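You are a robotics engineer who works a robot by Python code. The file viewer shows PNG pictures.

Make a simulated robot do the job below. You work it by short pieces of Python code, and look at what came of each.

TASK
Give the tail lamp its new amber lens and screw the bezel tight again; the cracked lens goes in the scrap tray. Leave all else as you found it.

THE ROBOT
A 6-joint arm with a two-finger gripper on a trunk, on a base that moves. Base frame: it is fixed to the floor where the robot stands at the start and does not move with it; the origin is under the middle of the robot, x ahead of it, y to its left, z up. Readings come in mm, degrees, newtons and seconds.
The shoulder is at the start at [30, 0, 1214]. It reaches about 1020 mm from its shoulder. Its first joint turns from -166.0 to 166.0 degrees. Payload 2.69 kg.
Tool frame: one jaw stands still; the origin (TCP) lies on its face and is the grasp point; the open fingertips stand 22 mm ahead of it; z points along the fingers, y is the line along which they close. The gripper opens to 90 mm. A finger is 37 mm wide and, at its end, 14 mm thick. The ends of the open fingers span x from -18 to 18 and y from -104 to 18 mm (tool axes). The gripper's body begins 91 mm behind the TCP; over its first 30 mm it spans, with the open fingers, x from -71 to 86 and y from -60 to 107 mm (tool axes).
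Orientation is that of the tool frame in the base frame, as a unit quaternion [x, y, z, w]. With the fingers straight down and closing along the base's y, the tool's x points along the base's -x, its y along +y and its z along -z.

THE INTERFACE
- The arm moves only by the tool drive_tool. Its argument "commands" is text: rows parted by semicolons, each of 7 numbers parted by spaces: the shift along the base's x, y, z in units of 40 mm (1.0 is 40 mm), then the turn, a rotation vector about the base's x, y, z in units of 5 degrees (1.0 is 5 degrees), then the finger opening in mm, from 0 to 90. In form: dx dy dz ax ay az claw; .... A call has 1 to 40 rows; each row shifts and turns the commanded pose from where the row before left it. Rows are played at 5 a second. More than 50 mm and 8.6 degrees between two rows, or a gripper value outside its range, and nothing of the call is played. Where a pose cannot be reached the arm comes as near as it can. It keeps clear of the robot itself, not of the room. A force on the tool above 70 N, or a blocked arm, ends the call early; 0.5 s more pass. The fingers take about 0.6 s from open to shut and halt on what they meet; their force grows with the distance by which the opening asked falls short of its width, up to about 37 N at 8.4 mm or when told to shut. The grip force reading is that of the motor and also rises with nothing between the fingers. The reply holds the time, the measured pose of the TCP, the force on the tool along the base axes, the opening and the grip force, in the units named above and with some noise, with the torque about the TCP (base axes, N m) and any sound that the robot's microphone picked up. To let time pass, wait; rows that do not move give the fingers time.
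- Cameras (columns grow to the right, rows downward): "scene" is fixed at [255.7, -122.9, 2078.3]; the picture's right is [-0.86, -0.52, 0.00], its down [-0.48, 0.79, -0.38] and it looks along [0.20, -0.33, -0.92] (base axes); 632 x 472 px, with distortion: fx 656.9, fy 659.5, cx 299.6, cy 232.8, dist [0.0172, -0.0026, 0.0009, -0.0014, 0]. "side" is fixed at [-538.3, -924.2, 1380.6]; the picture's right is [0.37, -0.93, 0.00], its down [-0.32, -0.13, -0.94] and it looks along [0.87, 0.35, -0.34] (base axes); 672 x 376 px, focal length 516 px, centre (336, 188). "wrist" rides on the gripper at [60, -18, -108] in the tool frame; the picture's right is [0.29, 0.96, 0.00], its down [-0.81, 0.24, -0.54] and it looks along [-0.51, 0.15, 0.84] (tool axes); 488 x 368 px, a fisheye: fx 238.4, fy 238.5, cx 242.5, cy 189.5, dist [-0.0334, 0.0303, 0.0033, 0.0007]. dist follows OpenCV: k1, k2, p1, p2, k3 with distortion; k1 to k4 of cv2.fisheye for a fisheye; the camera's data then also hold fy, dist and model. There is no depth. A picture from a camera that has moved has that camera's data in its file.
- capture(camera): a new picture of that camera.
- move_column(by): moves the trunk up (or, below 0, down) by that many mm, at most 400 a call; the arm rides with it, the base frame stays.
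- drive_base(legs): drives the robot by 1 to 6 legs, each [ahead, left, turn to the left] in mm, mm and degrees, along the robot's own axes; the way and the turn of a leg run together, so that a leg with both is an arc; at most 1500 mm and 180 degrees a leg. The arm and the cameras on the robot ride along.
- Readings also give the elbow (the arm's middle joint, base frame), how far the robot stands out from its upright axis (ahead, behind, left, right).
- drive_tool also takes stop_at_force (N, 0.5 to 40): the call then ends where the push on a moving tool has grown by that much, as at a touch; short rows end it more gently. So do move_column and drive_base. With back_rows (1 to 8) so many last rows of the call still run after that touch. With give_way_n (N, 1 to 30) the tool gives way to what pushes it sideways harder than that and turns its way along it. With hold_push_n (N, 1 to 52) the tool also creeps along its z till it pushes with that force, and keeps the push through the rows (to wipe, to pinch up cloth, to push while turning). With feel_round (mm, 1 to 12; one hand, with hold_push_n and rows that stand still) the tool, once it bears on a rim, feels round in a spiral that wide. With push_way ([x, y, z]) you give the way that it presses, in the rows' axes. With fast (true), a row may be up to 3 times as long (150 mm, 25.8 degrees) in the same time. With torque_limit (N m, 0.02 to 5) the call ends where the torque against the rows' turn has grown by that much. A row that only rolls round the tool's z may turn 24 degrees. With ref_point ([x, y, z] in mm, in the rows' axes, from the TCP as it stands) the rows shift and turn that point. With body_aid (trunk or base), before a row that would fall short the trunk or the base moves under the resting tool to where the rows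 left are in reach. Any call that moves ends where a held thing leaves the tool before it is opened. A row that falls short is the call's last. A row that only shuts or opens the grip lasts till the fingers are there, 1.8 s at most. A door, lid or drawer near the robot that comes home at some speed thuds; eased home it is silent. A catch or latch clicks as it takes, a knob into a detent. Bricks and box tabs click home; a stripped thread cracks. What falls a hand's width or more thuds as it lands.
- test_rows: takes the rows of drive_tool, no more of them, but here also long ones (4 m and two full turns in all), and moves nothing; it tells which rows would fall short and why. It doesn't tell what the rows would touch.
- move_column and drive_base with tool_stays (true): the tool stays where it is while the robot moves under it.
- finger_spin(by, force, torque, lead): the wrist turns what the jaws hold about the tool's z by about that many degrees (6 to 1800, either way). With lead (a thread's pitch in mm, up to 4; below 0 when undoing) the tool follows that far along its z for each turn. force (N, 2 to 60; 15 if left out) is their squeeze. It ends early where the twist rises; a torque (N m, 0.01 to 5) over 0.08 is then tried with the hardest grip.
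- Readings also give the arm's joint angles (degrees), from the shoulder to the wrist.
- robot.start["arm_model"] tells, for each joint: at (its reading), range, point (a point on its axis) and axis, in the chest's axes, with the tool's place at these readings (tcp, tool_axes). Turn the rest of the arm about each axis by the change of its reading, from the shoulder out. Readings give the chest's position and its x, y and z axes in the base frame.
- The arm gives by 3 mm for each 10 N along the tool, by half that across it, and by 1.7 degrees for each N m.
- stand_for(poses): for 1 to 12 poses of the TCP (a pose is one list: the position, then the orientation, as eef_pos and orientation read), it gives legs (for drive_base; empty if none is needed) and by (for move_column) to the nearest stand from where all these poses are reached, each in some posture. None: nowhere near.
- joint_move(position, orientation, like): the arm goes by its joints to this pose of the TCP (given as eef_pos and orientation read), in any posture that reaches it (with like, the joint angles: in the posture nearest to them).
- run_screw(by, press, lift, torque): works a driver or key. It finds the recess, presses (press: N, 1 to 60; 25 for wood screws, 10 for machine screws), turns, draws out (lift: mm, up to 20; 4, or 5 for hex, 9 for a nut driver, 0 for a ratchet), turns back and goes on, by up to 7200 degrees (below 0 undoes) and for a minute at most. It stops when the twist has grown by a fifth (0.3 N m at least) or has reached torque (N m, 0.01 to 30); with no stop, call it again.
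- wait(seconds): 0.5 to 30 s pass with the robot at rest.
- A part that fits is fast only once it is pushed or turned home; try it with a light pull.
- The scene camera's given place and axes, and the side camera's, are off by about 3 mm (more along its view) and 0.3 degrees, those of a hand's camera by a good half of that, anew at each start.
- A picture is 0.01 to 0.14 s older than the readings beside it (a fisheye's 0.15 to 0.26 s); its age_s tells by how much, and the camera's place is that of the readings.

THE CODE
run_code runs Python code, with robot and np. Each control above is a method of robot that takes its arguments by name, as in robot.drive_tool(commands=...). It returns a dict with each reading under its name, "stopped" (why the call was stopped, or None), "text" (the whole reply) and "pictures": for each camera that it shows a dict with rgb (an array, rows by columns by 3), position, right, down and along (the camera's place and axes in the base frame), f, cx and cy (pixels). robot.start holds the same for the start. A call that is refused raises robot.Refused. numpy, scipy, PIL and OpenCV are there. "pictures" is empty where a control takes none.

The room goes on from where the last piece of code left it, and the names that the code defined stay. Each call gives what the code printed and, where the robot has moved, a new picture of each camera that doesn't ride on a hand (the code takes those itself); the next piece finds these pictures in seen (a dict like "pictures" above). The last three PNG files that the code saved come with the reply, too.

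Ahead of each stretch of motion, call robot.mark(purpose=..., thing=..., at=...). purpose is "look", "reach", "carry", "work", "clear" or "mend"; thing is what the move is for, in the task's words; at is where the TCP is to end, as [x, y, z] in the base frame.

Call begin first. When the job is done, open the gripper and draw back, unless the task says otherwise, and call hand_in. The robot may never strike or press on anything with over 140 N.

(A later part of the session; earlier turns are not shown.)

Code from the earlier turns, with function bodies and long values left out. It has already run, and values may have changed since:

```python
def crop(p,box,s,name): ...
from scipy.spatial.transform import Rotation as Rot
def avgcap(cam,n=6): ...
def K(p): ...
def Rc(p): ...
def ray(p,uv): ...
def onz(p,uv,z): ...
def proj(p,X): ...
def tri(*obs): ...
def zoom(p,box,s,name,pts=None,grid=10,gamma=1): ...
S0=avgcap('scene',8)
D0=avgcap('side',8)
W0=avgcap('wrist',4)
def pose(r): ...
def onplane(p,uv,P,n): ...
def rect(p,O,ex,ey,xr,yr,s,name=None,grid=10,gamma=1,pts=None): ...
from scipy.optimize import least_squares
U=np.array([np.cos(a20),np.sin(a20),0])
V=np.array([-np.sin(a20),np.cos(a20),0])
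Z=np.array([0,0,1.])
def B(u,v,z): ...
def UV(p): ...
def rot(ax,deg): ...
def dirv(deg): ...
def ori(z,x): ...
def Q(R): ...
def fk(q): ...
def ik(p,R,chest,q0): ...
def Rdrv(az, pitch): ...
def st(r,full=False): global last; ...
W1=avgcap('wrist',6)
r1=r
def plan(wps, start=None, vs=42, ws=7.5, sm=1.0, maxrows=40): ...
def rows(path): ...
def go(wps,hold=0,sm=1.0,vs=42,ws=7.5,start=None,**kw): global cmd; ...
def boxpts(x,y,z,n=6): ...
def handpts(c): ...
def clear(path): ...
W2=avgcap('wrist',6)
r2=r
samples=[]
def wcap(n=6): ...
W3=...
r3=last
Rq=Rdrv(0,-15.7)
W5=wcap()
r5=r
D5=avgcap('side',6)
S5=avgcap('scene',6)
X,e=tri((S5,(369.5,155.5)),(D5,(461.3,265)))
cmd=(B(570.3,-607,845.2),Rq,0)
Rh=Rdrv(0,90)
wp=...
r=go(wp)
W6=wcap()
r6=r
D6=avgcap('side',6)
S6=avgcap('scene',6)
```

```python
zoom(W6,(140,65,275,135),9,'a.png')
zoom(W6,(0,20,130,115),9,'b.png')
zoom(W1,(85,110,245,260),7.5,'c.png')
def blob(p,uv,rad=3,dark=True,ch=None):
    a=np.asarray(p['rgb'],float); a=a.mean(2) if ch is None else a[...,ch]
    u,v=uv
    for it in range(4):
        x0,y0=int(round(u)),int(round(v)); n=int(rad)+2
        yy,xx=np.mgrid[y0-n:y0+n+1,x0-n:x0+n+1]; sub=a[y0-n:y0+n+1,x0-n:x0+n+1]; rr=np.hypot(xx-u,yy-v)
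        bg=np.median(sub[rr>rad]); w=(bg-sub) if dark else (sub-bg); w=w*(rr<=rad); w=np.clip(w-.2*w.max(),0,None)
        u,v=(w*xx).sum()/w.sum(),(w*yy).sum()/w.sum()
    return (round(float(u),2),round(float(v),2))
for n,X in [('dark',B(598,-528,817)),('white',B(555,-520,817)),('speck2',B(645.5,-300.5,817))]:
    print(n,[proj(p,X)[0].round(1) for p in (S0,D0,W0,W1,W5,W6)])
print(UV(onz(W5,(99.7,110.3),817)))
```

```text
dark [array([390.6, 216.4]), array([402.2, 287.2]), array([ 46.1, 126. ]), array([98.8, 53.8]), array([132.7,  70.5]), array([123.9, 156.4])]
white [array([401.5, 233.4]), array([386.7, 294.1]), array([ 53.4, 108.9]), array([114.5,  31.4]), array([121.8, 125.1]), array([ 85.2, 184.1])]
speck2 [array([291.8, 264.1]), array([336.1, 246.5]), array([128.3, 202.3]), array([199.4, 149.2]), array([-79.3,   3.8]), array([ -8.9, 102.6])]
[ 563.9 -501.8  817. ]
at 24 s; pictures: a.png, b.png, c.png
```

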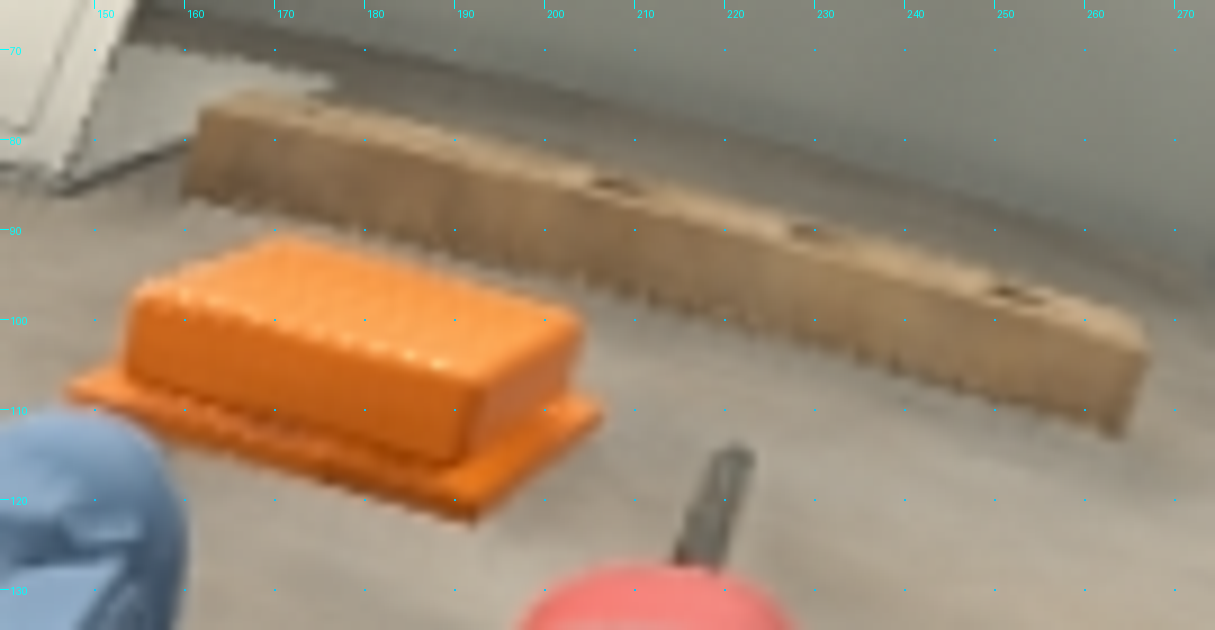

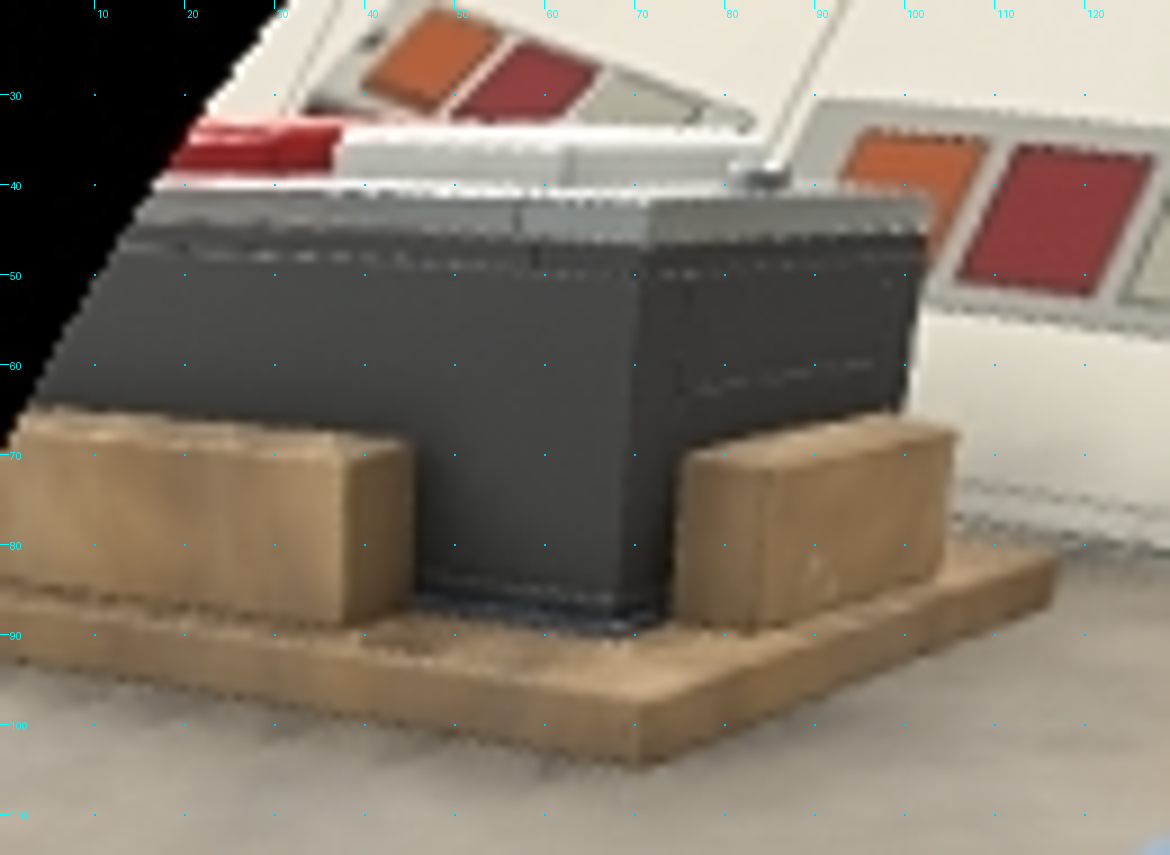

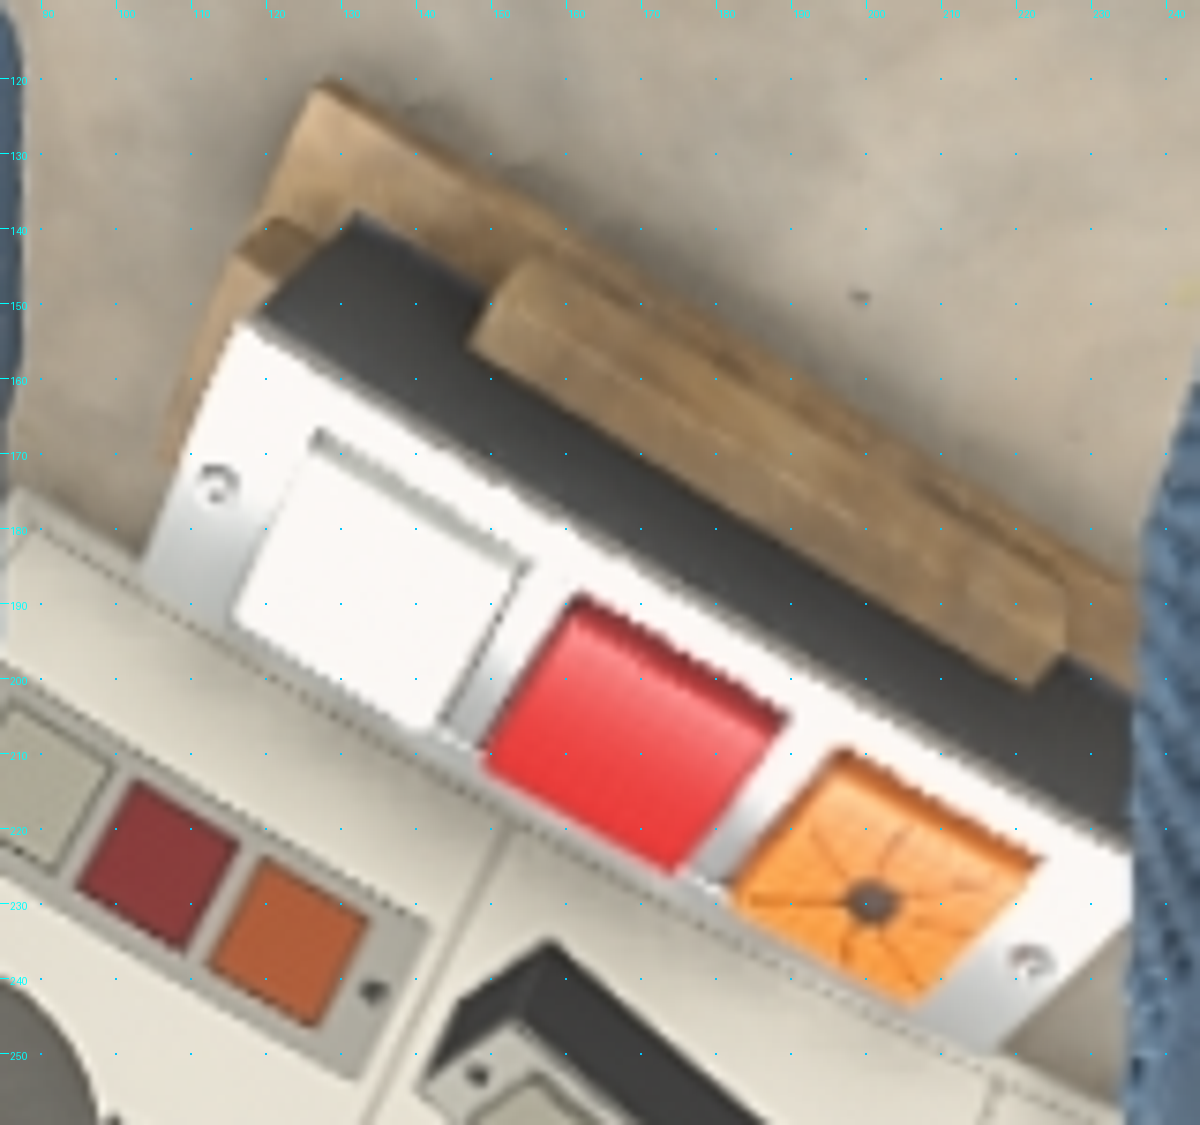

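```python
IM={'S':S0,'D':D0,'W0':W0,'W1':W1,'W5':W5,'W6':W6,'W2':W2,'W3':W3}
RD={'W0':robot.start,'W1':r1,'W5':r5,'W6':r6,'W2':r2,'W3':r3}
OB={
'dark':{'S':blob(S0,(389,219)),'D':blob(D0,(402,286.5)),'W1':blob(W1,(97.7,52.6),4),'W5':blob(W5,(130.3,69.8),8),'W0':blob(W0,(45.3,125.3),1.8)},
'white':{'D':blob(D0,(382.3,289),2.5,False),'W1':blob(W1,(118.7,39.3),3,False),'W5':blob(W5,(99.7,110.3),4,False),'W6':blob(W6,(70.5,165),3,False)},
'speck2':{'S':blob(S0,(289,266.8)),'D':blob(D0,(335.2,245.8)),'W0':blob(W0,(128.3,202.5)),'W1':blob(W1,(199.3,149))},
'speck':{'S':blob(S0,(354.6,126.7)),'D':blob(D0,(490.1,262.9))},
'speck3':{'S':blob(S0,(203.5,370.5)),'D':blob(D0,(248.5,224.8)),'W1':blob(W1,(333.5,202))},
'crack':{'S':(237.2,243.2),'D':blob(D0,(336.8,201)),'W0':blob(W0,(132.3,265.7)),'W1':blob(W1,(200.8,230),4.5)},
'H1':{'S':(322.5,125.5),'D':(473.8,242),'W6':(208.5,85.1)},'H2':{'S':(335.8,116.4),'D':(488.8,246.8),'W6':(230.3,90.4)},'H3':{'S':(349,107.4),'D':(504.2,251.9),'W6':(252.7,97.1),'W1':(21.3,149)},
'bezFW':{'S':(316.7,208.8),'D':(380.3,227.2),'W1':(116,152),'W6':(71.6,41.6)},
'bezBW':{'S':(294.6,184.3),'D':(398.5,217.7),'W1':(102.8,186),'W6':(103.2,41)},
'bezBA':{'S':(207,246.5),'W1':(216,251),'W0':(147.5,280.5)},
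'bezFA':{'S':(228.7,273.2),'D':(312.6,202.6),'W0':(160.5,264.8)},
'boardFW':{'S':(329.8,221.8),'D':(382,255.3),'W1':(126.3,121.6),'W6':(70.7,97.7)},
'boardBW':{'D':(409.6,239.8),'W6':(117.2,81.5)},
'flN':{'S':(372.5,178.8),'D':(440,274.1),'W6':(192.6,120.5),'W1':(64.2,93.3)},
'flL':{'S':(350,190.7),'D':(420.2,264.3),'W6':(146.4,107.5)},
'flR':{'D':(456.6,265.7),'W6':(206.8,109.3)},
'tip':{'S':(369.9,157.3),'D':(461.9,269.7),'W6':(221.6,114.2)},
'mark':{'S':blob(S0,(77.3,212.3)),'W2':blob(W2,(156.3,106),5)},
'hole0':{'S':(49.2,211.7),'W2':(195.7,155.5),'W3':(195.8,206.3)},
'scrW':{'S':(302.2,199.3),'D':(386.2,219.7),'W1':(113.3,174.7),'W6':(84.2,37.8)},
'scrA':{'S':(221.5,256.9),'D':(325.8,199),'W1':(222,238.6),'W0':(150,273)},
}
def moved(p,x):
    q=dict(p); R=Rc(p); R2=R@Rot.from_rotvec(np.radians(x[3:6])).as_matrix()
    q['position']=p['position']+R@x[:3]; q['right'],q['down'],q['along']=R2.T; return q
def fused(W,r):
    # mean of the picture's own pose and the one that follows from the pose reading
    tm=np.mean([s[0] for s in samples],0); Rm=Rot.from_matrix([s[1] for s in samples]).mean().as_matrix()
    p,R=pose(r); q=dict(W); q['position']=(W['position']+p+R@tm)/2
    q['right'],q['down'],q['along']=Rot.from_matrix([Rc(W),R@Rm]).mean().as_matrix().T; return q
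def BA(show=True,flat=('dark','white','speck2','speck','speck3','mark')):
    names=list(IM); pn=list(OB)
    base={k:(fused(IM[k],RD[k]) if k[0]=='W' else IM[k]) for k in names}
    X0=np.array([tri(*[(base[k],uv) for k,uv in OB[n].items()])[0] for n in pn])
    def cams(x): return {k:(moved(moved(base[k],x[:6]),x[6+6*i:12+6*i]) if k[0]=='W' else moved(base[k],x[6+6*i:12+6*i])) for i,k in enumerate(names)}
    nc=6+6*len(names)
    sig=np.r_[[1.2,1.2,1.8,.15,.15,.15],np.concatenate([[.35]*3+[.1]*3 if k[0]=='W' else [3,3,5,.3,.3,.3] for k in names])]
    per={k:([i for i,n in enumerate(pn) if k in OB[n]],np.array([OB[n][k] for n in pn if k in OB[n]])) for k in names}
    fi=[pn.index(n) for n in flat]
    def f(x):
        C=cams(x); X=x[nc:].reshape(-1,3)
        return np.concatenate([x[:nc]/sig]+[((proj(C[k],X[per[k][0]])-per[k][1])/.35).ravel() for k in names]+[(X[fi,2]-X[fi,2].mean())/.2])
    s=least_squares(f,np.r_[np.zeros(nc),X0.ravel()],loss='soft_l1',f_scale=2)
    C=cams(s.x); X=s.x[nc:].reshape(-1,3)
    if show:
        print('mount',s.x[:6].round(2))
        for i,k in enumerate(names): print(k,s.x[6+6*i:12+6*i].round(2))
        for i,n in enumerate(pn): print(n,UV(X[i]).round(1),{k:round(float(np.linalg.norm(proj(C[k],X[i])[0]-uv)),1) for k,uv in OB[n].items()})
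    return C,dict(zip(pn,X)),s.x
C,PT,xs=BA()
def same(p,k):
    q=dict(C[k]); q['rgb']=p['rgb']; return q
rect(same(D6,'D'),B(0,-590,0),U,-Z,(500,760),(-875,-790),4.6,'a.png')
rect(same(S6,'S'),B(0,0,830),U,-V,(490,750),(540,630),4.6,'b.png')
```

```text
mount [ 0.96  0.7  -0.21 -0.2   0.02 -0.08]
S [ 1.04 -1.21  4.49  0.2   0.16 -0.27]
D [ 1.24 -0.63  2.85 -0.02  0.03  0.14]
W0 [ 0.02 -0.04 -0.14  0.02 -0.03  0.02]
W1 [ 0.19  0.02 -0.    0.    0.01 -0.08]
W5 [ 0.1  -0.03  0.04  0.    0.03  0.01]
W6 [-0.13  0.03  0.13 -0.09  0.01  0.02]
W2 [ 0.11 -0.05  0.02  0.01  0.03 -0.01]
W3 [-0.21  0.13 -0.05 -0.03 -0.04 -0.  ]
dark [ 597.6 -528.2  819.5] {'S': 0.2, 'D': 0.1, 'W1': 0.2, 'W5': 0.1, 'W0': 0.4}
white [ 563.1 -503.6  819.4] {'D': 0.1, 'W1': 0.1, 'W5': 0.1, 'W6': 0.2}
speck2 [ 650.6 -299.   819.6] {'S': 0.1, 'D': 4.5, 'W0': 3.1, 'W1': 2.7}
speck [ 813.7 -617.6  819.5] {'S': 0.1, 'D': 0.2}
speck3 [584.6 -45.4 819.5] {'S': 0.2, 'D': 0.5, 'W1': 0.1}
crack [ 724.3 -235.1  895.2] {'S': 0.2, 'D': 0.2, 'W0': 0.4, 'W1': 0.4}
H1 [ 851.1 -555.6  837.4] {'S': 0.3, 'D': 0.1, 'W6': 0.3}
H2 [ 850.9 -593.4  837.9] {'S': 0.2, 'D': 0.3, 'W6': 0.3}
H3 [ 850.2 -632.   837.6] {'S': 0.2, 'D': 0.1, 'W6': 0.1, 'W1': 0.3}
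bezFW [ 686.3 -403.6  887.4] {'S': 0.5, 'D': 0.7, 'W1': 0.2, 'W6': 0.1}
bezBW [ 756.4 -403.6  887.1] {'S': 0.4, 'D': 0.1, 'W1': 0.3, 'W6': 0.2}
bezBA [ 757.7 -187.3  887.5] {'S': 0.2, 'W1': 0.3, 'W0': 0.9}
bezFA [ 686.3 -187.   887.9] {'S': 0.6, 'D': 0.7, 'W0': 1.0}
boardFW [ 667.2 -424.2  828.6] {'S': 0.4, 'D': 0.1, 'W1': 0.6, 'W6': 0.5}
boardBW [ 775.4 -426.1  828.7] {'D': 0.2, 'W6': 0.1}
flN [ 689.9 -563.1  822.5] {'S': 0.4, 'D': 0.1, 'W6': 0.6, 'W1': 0.6}
flL [ 698.3 -507.1  822.7] {'S': 0.4, 'D': 0.0, 'W6': 0.2}
flR [ 745.4 -571.3  823.5] {'D': 0.1, 'W6': 0.1}
tip [ 731.5 -591.2  826.1] {'S': 0.3, 'D': 0.3, 'W6': 0.0}
mark [1015.4  -29.   819.5] {'S': 0.3, 'W2': 0.1}
hole0 [1035.8   14.5  848.5] {'S': 0.1, 'W2': 0.2, 'W3': 0.1}
scrW [ 721.3 -394.   890.8] {'S': 0.5, 'D': 0.4, 'W1': 0.3, 'W6': 0.8}
scrA [ 722.9 -196.2  890.4] {'S': 0.6, 'D': 0.3, 'W1': 0.5, 'W0': 0.4}
at 24 s; pictures: a.png, b.png
```

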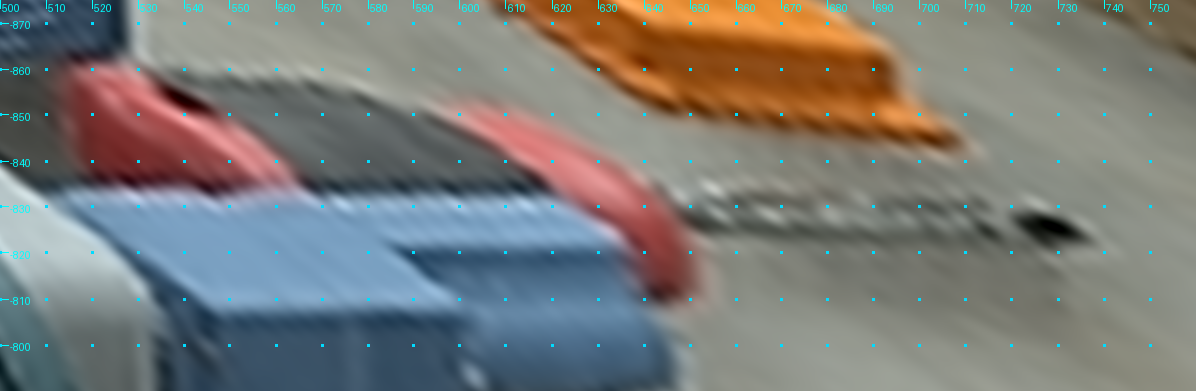

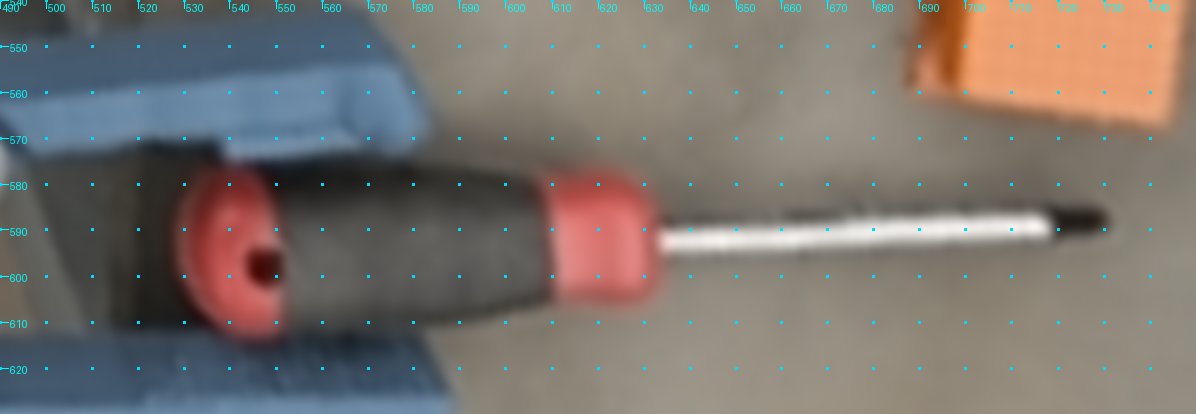

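```python
del OB['speck2']['S']
def est(W,r):
    tm=np.mean([s[0] for s in samples],0); Rm=Rot.from_matrix([s[1] for s in samples]).mean().as_matrix()
    p,R=pose(r); Rf=Rot.from_matrix([R,Rc(W)@Rm.T]).mean().as_matrix()
    return (p+W['position']-Rf@tm)/2,Rf
pe,Re=est(W6,r6); print(UV(pe),UV(np.degrees(Rot.from_matrix(Re@Rh.T).as_rotvec())))
cmd=(pe,cmd[1],cmd[2])
Rg=Rdrv(0,86.7); pg2=B(556,-608.6,838.8)
robot.mark(purpose='reach',thing='screwdriver',at=list(pg2))
r=go([(pg2,Rg,42,4)],sm=.5)
if r['contact_force'][2]<6:
    r=go([(pg2,Rg,0)],sm=0,hold=2)
W7=wcap(); r7=r; print(UV(est(W7,r7)[0]))
zoom(W7,(0,0,488,368),2.5,'a.png',grid=20)
```

```text
[ 559.39 -610.75  843.95] [-0.13  0.06 -0.13]
t 24.6 uvz [ 555.32 -609.1   839.  ] z [ 0.998 -0.004 -0.059] x [ 0.059 -0.001  0.998] F [-0.3  -0.64  0.5 ] T [ 0.05 -0.03  0.  ] w 42.2 ff 0.2 stop None
    joint angles: [98.7, 86.9, 0.0, 74.0, 99.6, 83.1, 18.9]
    joints allow a turn about the tool's z of: [150.0, -190.0]
   rows 3 err [-0.68 -0.5   0.2 ] [ 0.06  0.09 -0.22]
t 25.5 uvz [ 554.72 -609.22  839.1 ] z [ 0.998  0.001 -0.061] x [ 0.061 -0.005  0.998] F [-1.26  0.82  2.4 ] T [ 0.07 -0.01  0.01] w 32.6 ff 37.0 stop None
    mean force: [0.4, 1.38, 2.14]
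    joint angles: [98.7, 86.9, 0.0, 73.8, 99.5, 83.1, 19.1]
    joints allow a turn about the tool's z of: [150.0, -190.0]
   rows 3 err [-1.28 -0.62  0.3 ] [0.29 0.21 0.03]
[ 555.11 -608.68  839.09]
at 26 s; pictures: scene, side, a.png
```

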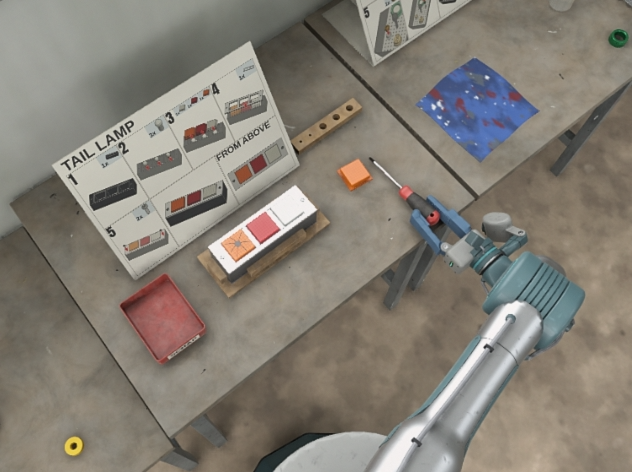

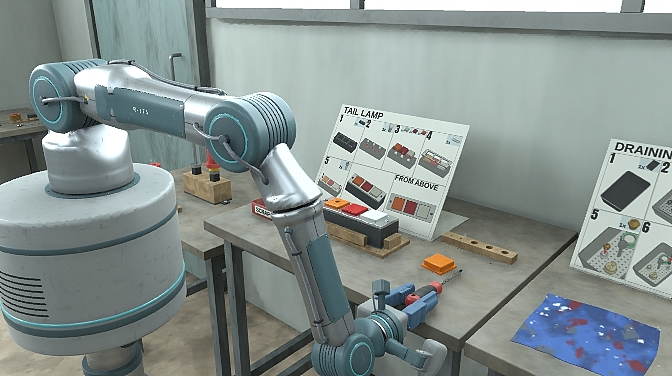

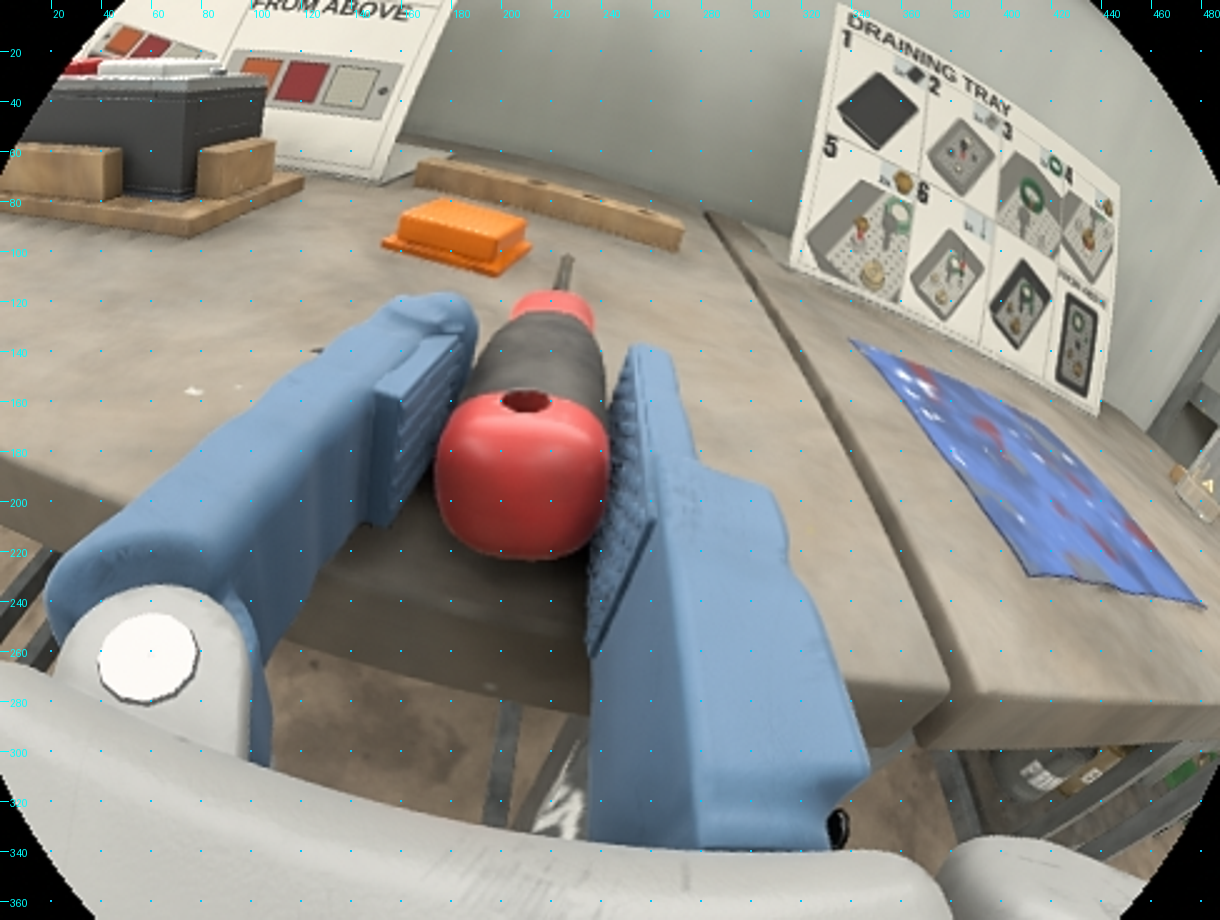

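```python
grip2_p,grip2_R=est(W7,r7)
tipT=np.array([-2.5,-16.3,177.])
scrW=B(721.3,-394,890.8); scrA=B(722.3,-196.3,890.8)
Rv=Rdrv(20,0)
pv=scrW+Z*12-Rv@tipT
wp=[(pg2+B(0,0,50),Rg,0,25),(B(600,-560,1010),Rdrv(5,55)),(pv+B(-8,-15,25),Rdrv(18,4)),(pv,Rv,0,20)]
path=plan(wp); print([UV(p+R@tipT).round(0).tolist() for p,R,c in path]); t=robot.test_rows(commands='; '.join(rows(path)))['text']; print(t)
if 'every row' in t:
    robot.mark(purpose='carry',thing='screwdriver',at=list(pv))
    r=go(wp)
    W8=wcap(); r8=r; D8=same(avgcap('side',6),'D'); S8=same(avgcap('scene',6),'S')
    zoom(W8,(170,60,280,150),10,'a.png')
    zoom(D8,(350,100,430,235),8,'b.png')
    zoom(W8,(0,0,488,368),2.5,'c.png',grid=20)
```

```text
[[733.0, -592.0, 826.0], [733.0, -592.0, 830.0], [733.0, -592.0, 850.0], [734.0, -590.0, 873.0], [739.0, -578.0, 881.0], [743.0, -564.0, 888.0], [744.0, -550.0, 895.0], [743.0, -536.0, 902.0], [743.0, -518.0, 904.0], [744.0, -498.0, 901.0], [744.0, -479.0, 900.0], [741.0, -461.0, 902.0], [738.0, -444.0, 906.0], [733.0, -427.0, 913.0], [728.0, -412.0, 922.0], [724.0, -401.0, 919.0], [722.0, -395.0, 905.0], [721.0, -394.0, 903.0]]
every row is in reach
t 29.5 uvz [ 730.29 -407.71 1080.6 ] z [-0.004 -0.001 -1.   ] x [ 0.938  0.348 -0.004] F [0.57 1.06 0.  ] T [-0.02 -0.01  0.01] w 32.6 ff 36.6 stop None
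    joint angles: [54.3, 40.8, 0.0, 82.5, -0.1, 56.7, 125.3]
    joints allow a turn about the tool's z of: [40.0, -290.0]
   rows 17 err [1.06 0.75 0.8 ] [-0.08  0.22  0.34]
at 30 s; pictures: scene, side, a.png, b.png, c.png
```

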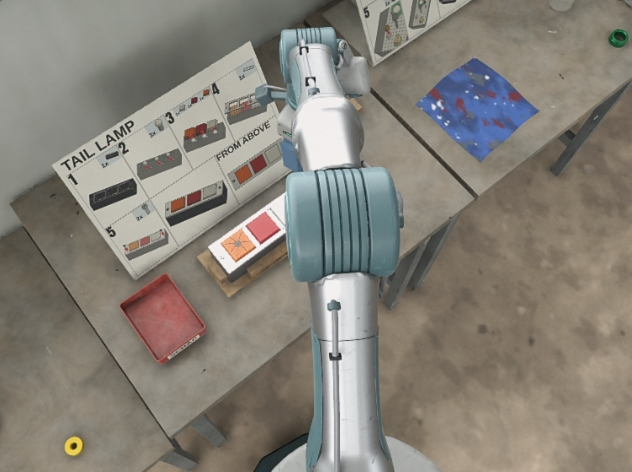

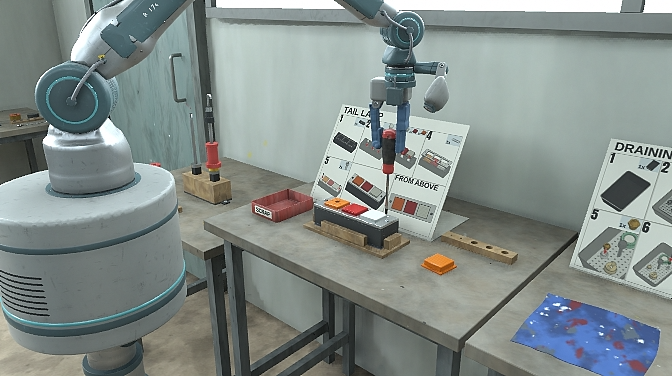

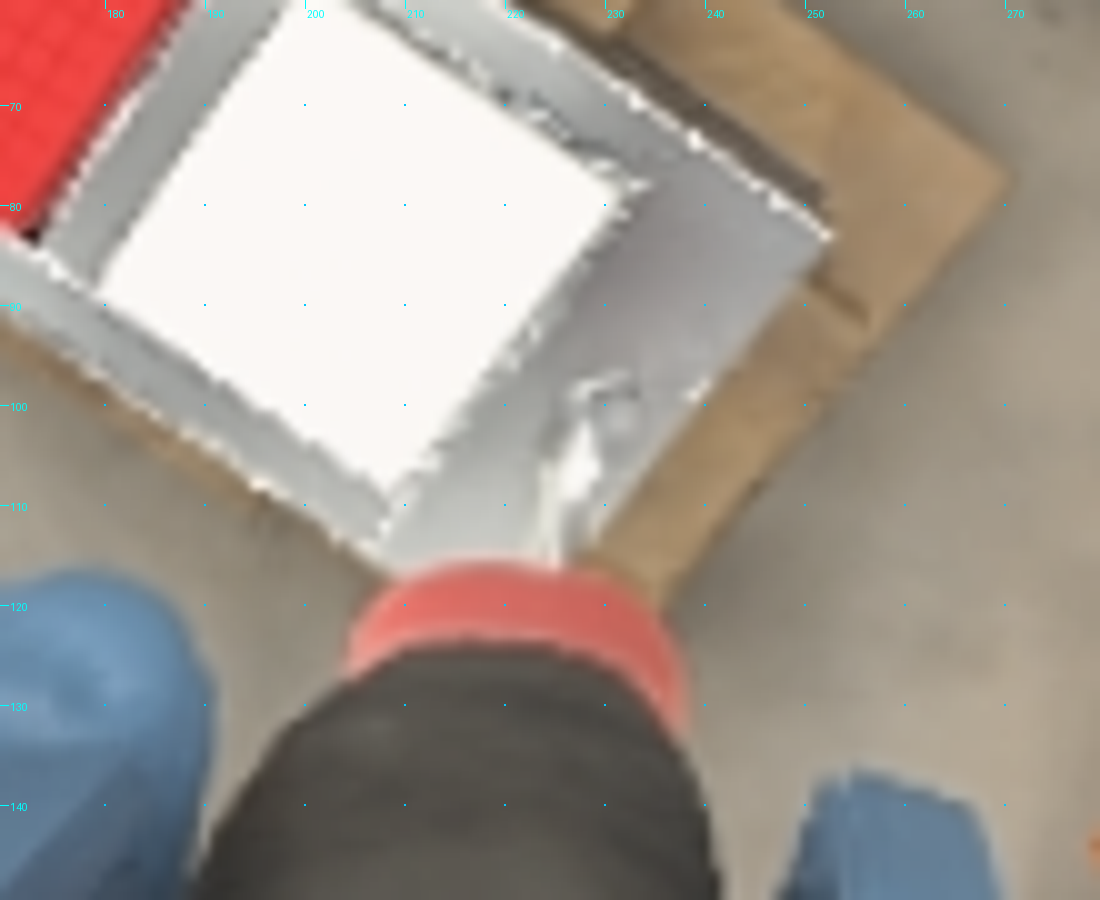

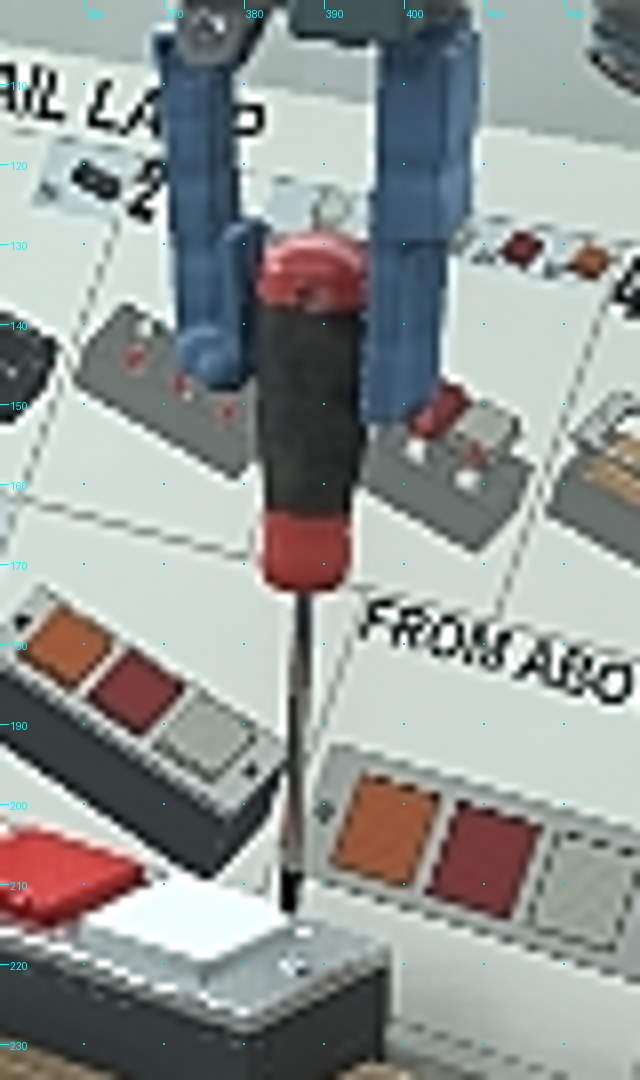

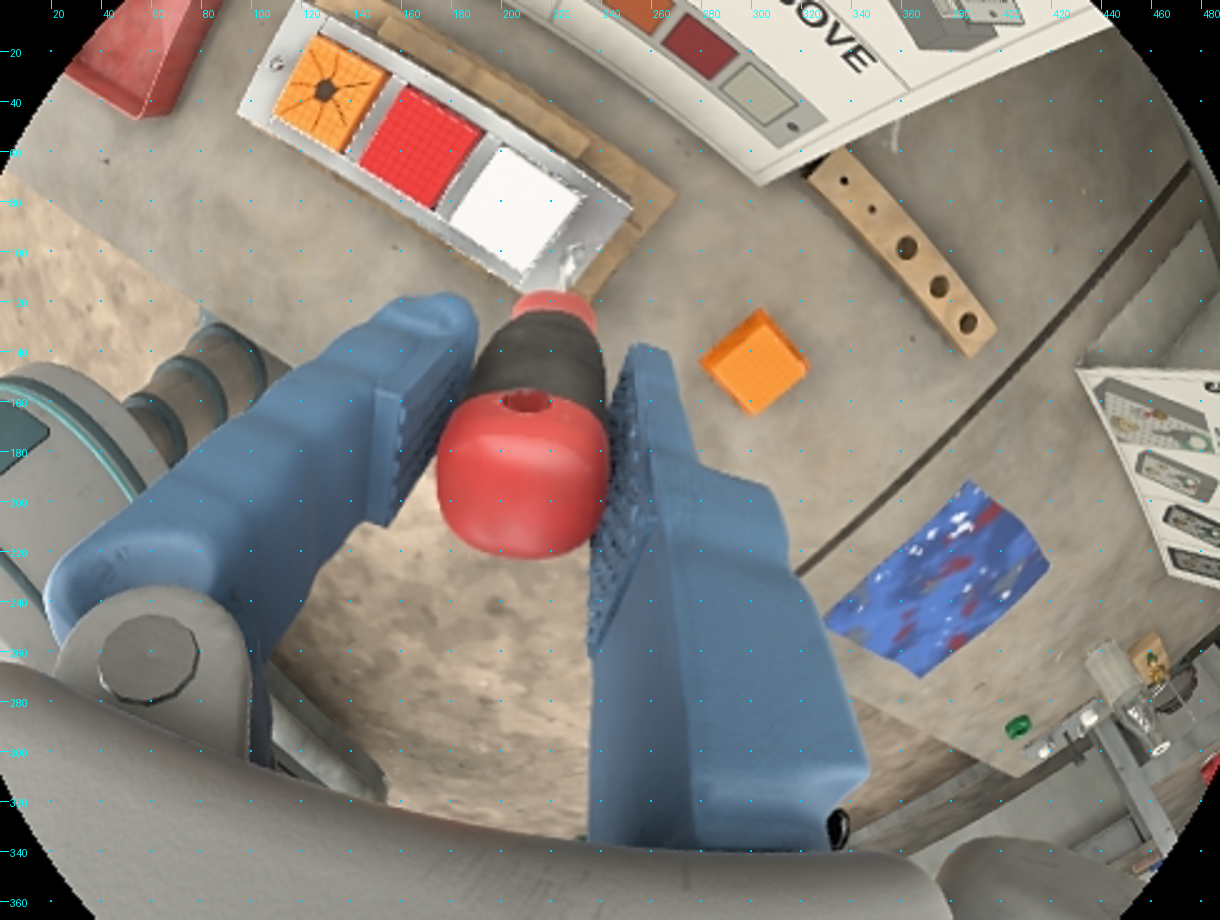

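```python
zoom(W7,(212,92,242,122),20,'a.png',grid=5)
zoom(W8,(85,0,275,125),6.5,'b.png')
zoom(D8,(374,200,398,226),24,'c.png',grid=2,pts=proj(D8,[scrW,scrW+Z*12,scrW+Z*40]))
```

```text
at 30 s; pictures: a.png, b.png, c.png
```

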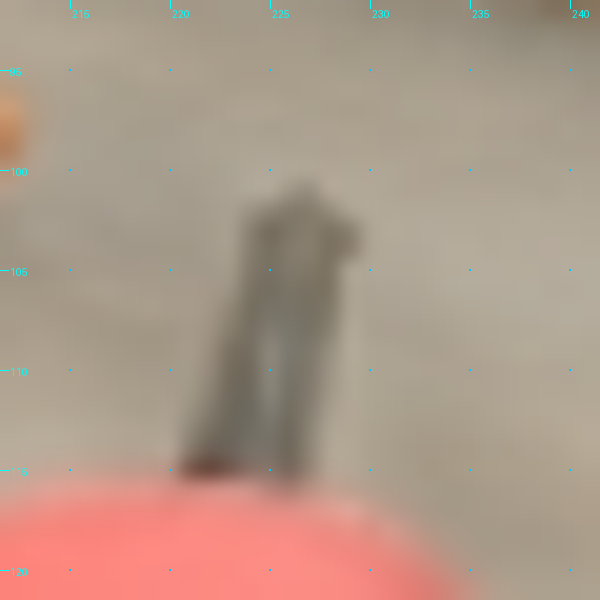

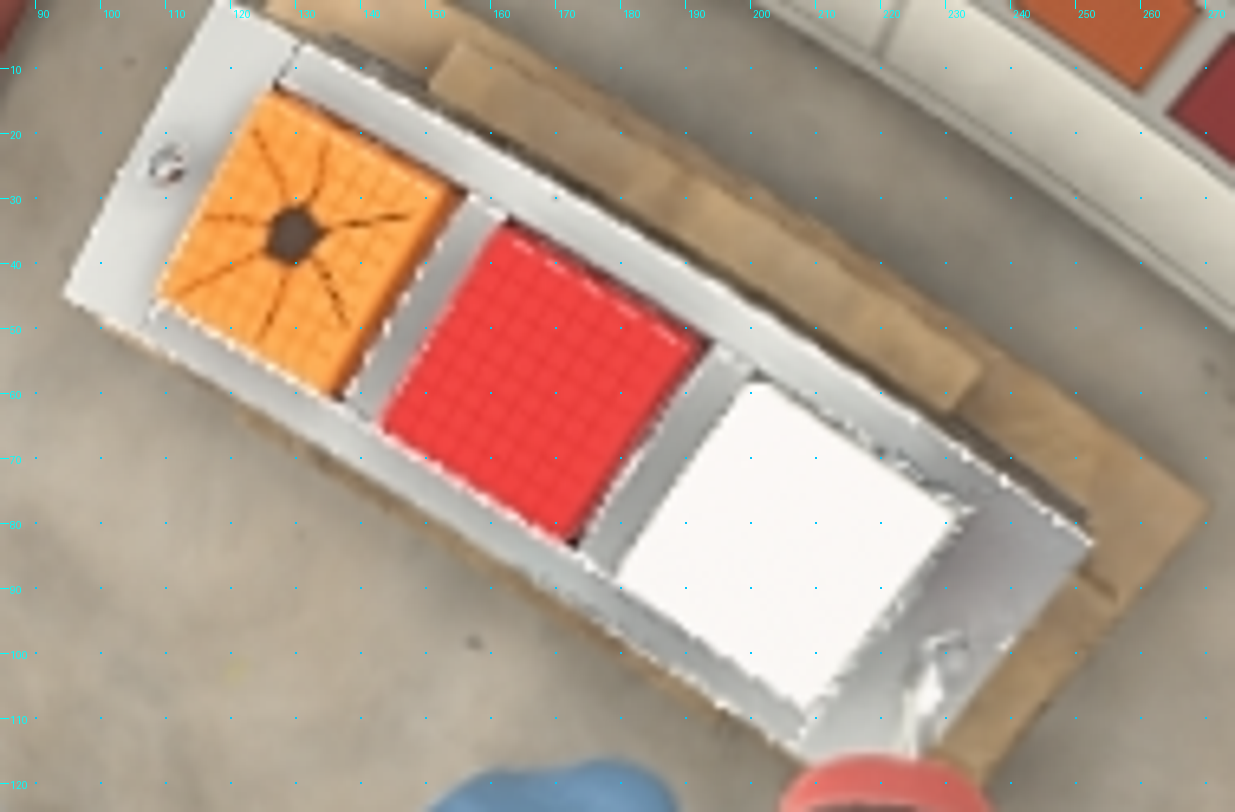

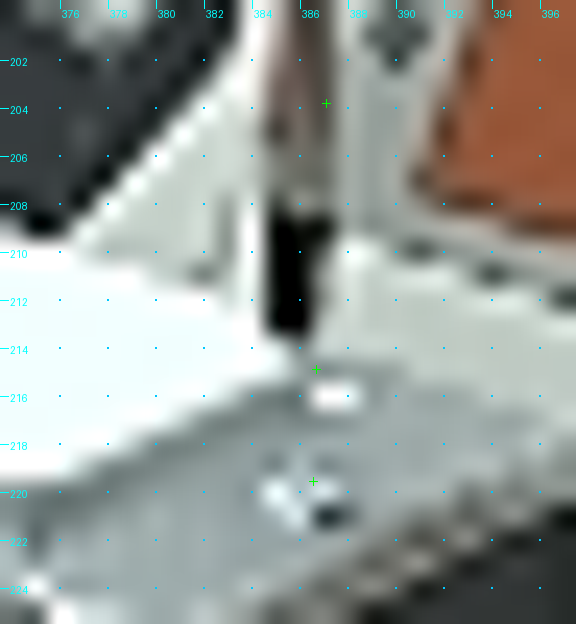

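```python
IM['W8']=W8; RD['W8']=r8
for n,uv in {'crack':blob(W8,(129.6,35.8),5.5),'bezFA':(94.2,44.8),'bezBW':(253,83.3),'boardBW':(270.7,77.3),'scrA':(110.2,24.7),'scrW':(229.8,100.2),'H1':(362.3,98.5),'H2':(375.3,114.3),'H3':(387,128.7),'speck':blob(W8,(364.7,134.8)),'speck2':blob(W8,(157.5,98.4)),'speck3':blob(W8,(41.7,63.8))}.items(): OB[n]['W8']=uv
OB['h1']={'S':blob(S0,(300.3,141)),'D':blob(D0,(451,235),2),'W8':blob(W8,(337,71.7))}
OB['h2']={'S':blob(S0,(309.6,134.5)),'D':blob(D0,(460.5,237.9),2),'W8':blob(W8,(348.4,83.3))}
OB['tip8']={'D':(385.65,213.8),'W8':(226.5,103)}
OB['tip']['W6']=(221.3,115.5)
C,PT,xs=BA()
pe,Re=est(W8,r8); print(UV(pe),'tip in tool',Re.T@(PT['tip8']-pe))
rect(C['W8'],B(0,0,887.5),-V,-U,(170,420),(-775,-670),4.9,'a.png')
rect(C['W1'],B(0,0,887.5),-V,-U,(170,420),(-775,-670),4.9,'b.png')
```

```text
mount [ 1.22  0.92  0.07 -0.13  0.02 -0.11]
S [ 0.67 -0.98  4.62  0.21  0.17 -0.29]
D [ 1.09 -0.97  3.05 -0.06  0.03  0.12]
W0 [ 0.02 -0.08 -0.12  0.04 -0.02  0.03]
W1 [ 0.18  0.01  0.04  0.03  0.02 -0.09]
W5 [ 0.14 -0.1   0.03  0.01  0.04  0.02]
W6 [-0.21  0.    0.14 -0.17  0.01 -0.02]
W2 [ 0.13 -0.08  0.02  0.02  0.04 -0.  ]
W3 [-0.2   0.13 -0.05 -0.03 -0.04 -0.  ]
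W8 [ 0.02  0.18 -0.07 -0.   -0.03  0.02]
dark [ 597.5 -528.3  819.4] {'S': 0.2, 'D': 0.1, 'W1': 0.2, 'W5': 0.1, 'W0': 0.4}
white [ 563.  -503.8  819.2] {'D': 0.2, 'W1': 0.2, 'W5': 0.1, 'W6': 0.3}
speck2 [ 646.5 -299.5  819.6] {'D': 5.1, 'W0': 4.4, 'W1': 0.6, 'W8': 0.7}
speck [ 813.5 -617.8  819.3] {'S': 0.3, 'D': 0.2, 'W8': 0.1}
speck3 [584.4 -45.5 819.3] {'S': 0.3, 'D': 0.6, 'W1': 0.0, 'W8': 0.1}
crack [ 724.4 -235.   894.4] {'S': 0.1, 'D': 0.2, 'W0': 0.4, 'W1': 0.4, 'W8': 0.1}
H1 [ 851.7 -555.5  836.8] {'S': 0.4, 'D': 0.0, 'W6': 0.3, 'W8': 0.1}
H2 [ 851.1 -593.4  837.4] {'S': 0.2, 'D': 0.3, 'W6': 0.4, 'W8': 0.0}
H3 [ 850.9 -632.   837. ] {'S': 0.0, 'D': 0.1, 'W6': 0.1, 'W1': 0.4, 'W8': 0.3}
bezFW [ 686.4 -403.6  886.9] {'S': 0.5, 'D': 0.7, 'W1': 0.2, 'W6': 0.2}
bezBW [ 756.9 -403.5  886.4] {'S': 0.3, 'D': 0.1, 'W1': 0.5, 'W6': 0.3, 'W8': 0.2}
bezBA [ 758.  -187.1  886.5] {'S': 0.2, 'W1': 0.4, 'W0': 0.9}
bezFA [ 687.5 -186.7  886. ] {'S': 0.4, 'D': 1.1, 'W0': 1.0, 'W8': 0.2}
boardFW [ 667.3 -424.2  828.1] {'S': 0.4, 'D': 0.2, 'W1': 0.6, 'W6': 0.5}
boardBW [ 776.8 -425.   827.6] {'D': 0.1, 'W6': 0.4, 'W8': 0.3}
flN [ 690.1 -563.2  822.1] {'S': 0.4, 'D': 0.1, 'W6': 0.6, 'W1': 0.6}
flL [ 698.5 -507.1  822.2] {'S': 0.4, 'D': 0.1, 'W6': 0.2}
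flR [ 745.5 -571.2  823. ] {'D': 0.1, 'W6': 0.1}
tip [ 732.1 -591.3  824.1] {'S': 0.2, 'D': 0.7, 'W6': 0.3}
mark [1015.5  -28.9  819.3] {'S': 0.3, 'W2': 0.1}
hole0 [1035.5   14.7  848.8] {'S': 0.1, 'W2': 0.2, 'W3': 0.1}
scrW [ 721.9 -393.7  890. ] {'S': 0.6, 'D': 0.4, 'W1': 0.2, 'W6': 0.8, 'W8': 0.4}
scrA [ 723.4 -196.4  888.9] {'S': 0.6, 'D': 0.4, 'W1': 0.4, 'W0': 0.5, 'W8': 0.7}
h1 [ 852.  -494.2  835.4] {'S': 0.1, 'D': 0.1, 'W8': 0.0}
h2 [ 852.  -520.2  835.7] {'S': 0.1, 'D': 0.1, 'W8': 0.0}
tip8 [ 719.9 -391.2  904.7] {'D': 0.2, 'W8': 0.1}
[ 729.61 -407.19 1080.72] tip in tool [ -2.908 -18.252 176.041]
at 30 s; pictures: a.png, b.png
```

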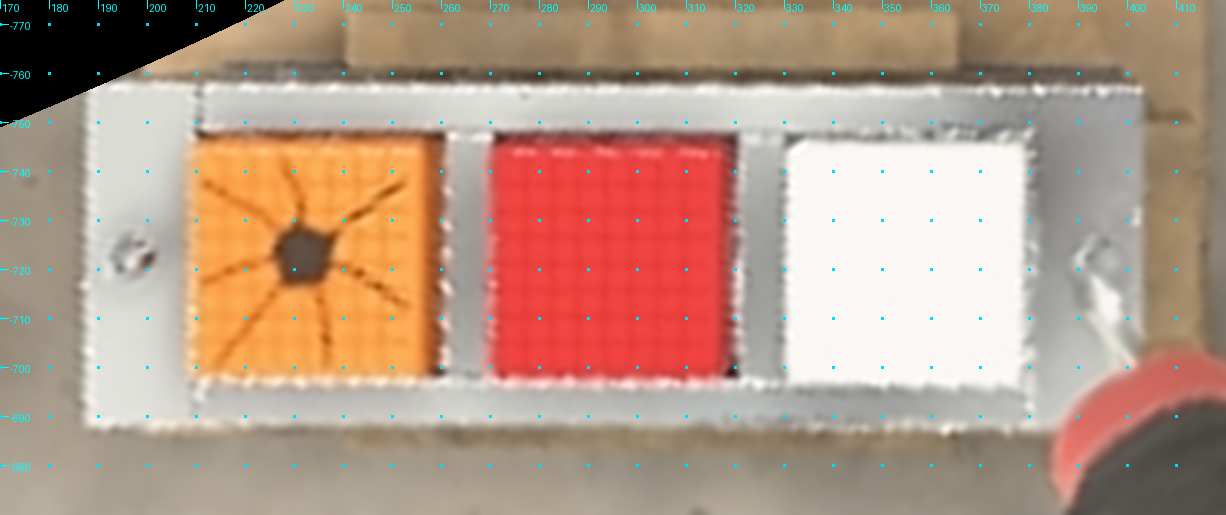

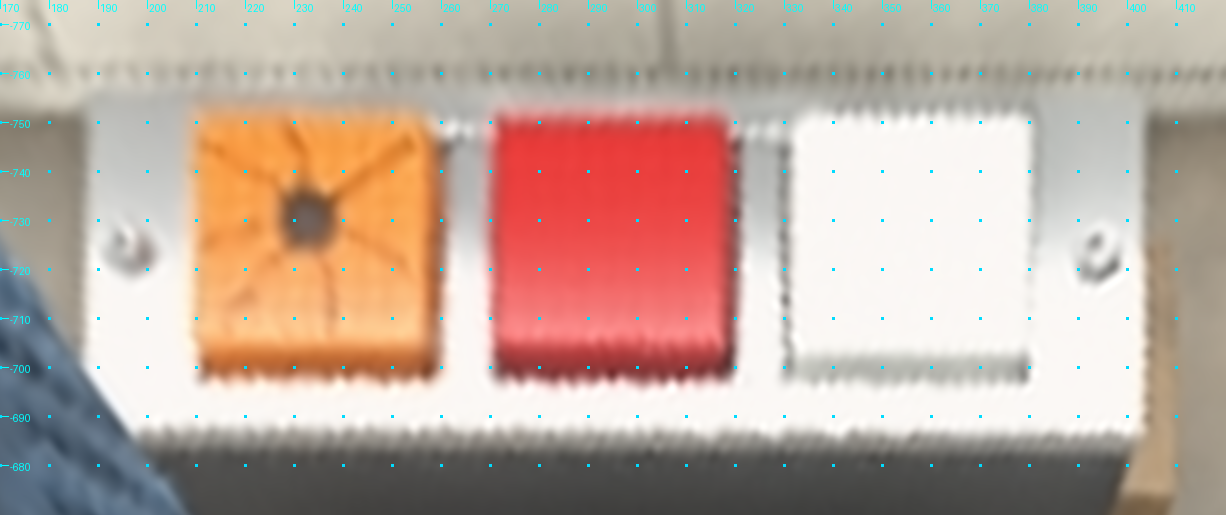

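```python
del OB['speck2']['D'], OB['speck2']['W0']
tipT=Re.T@(PT['tip8']-pe)
scrW=B(721.8,-393.7,890); scrA=B(722.7,-196.9,890)
cmd=(pe,Re,0)
pv=scrW+Z*6-Rv@tipT
robot.mark(purpose='work',thing='bezel screw at the white end',at=list(pv))
r=go([(pv,Rv,0,6)],sm=.5)
W9=wcap(); r9=r; D9=same(avgcap('side',6),'D')
zoom(W9,(205,80,255,125),16,'a.png',grid=5,pts=[(226.5,103)])
zoom(D9,(374,200,398,226),24,'b.png',grid=2,pts=proj(D9,[scrW,scrW+Z*6,scrW+Z*40]))
mount=xs[:6].copy()
def wc(W,r): return moved(fused(W,r),mount)
print(UV(onz(wc(W9,r9),(226.5,103),896)), proj(wc(W9,r9),[scrW,PT['bezBW']]))
```

```text
t 31.1 uvz [ 730.94 -409.5  1072.9 ] z [-0.004 -0.001 -1.   ] x [ 0.941  0.338 -0.004] F [ 0.72 -0.8  -1.3 ] T [-0.03 -0.04 -0.01] w 32.6 ff 36.8 stop None
    joint angles: [54.5, 41.8, 0.0, 82.2, -0.1, 56.0, 125.7]
    joints allow a turn about the tool's z of: [40.0, -290.0]
   rows 3 err [0.16 0.36 0.86] [-0.08  0.22 -0.23]
[ 722.01 -393.17  896.  ] [[227.073 102.398]
 [250.6    84.407]]
at 31 s; pictures: scene, side, a.png, b.png
```

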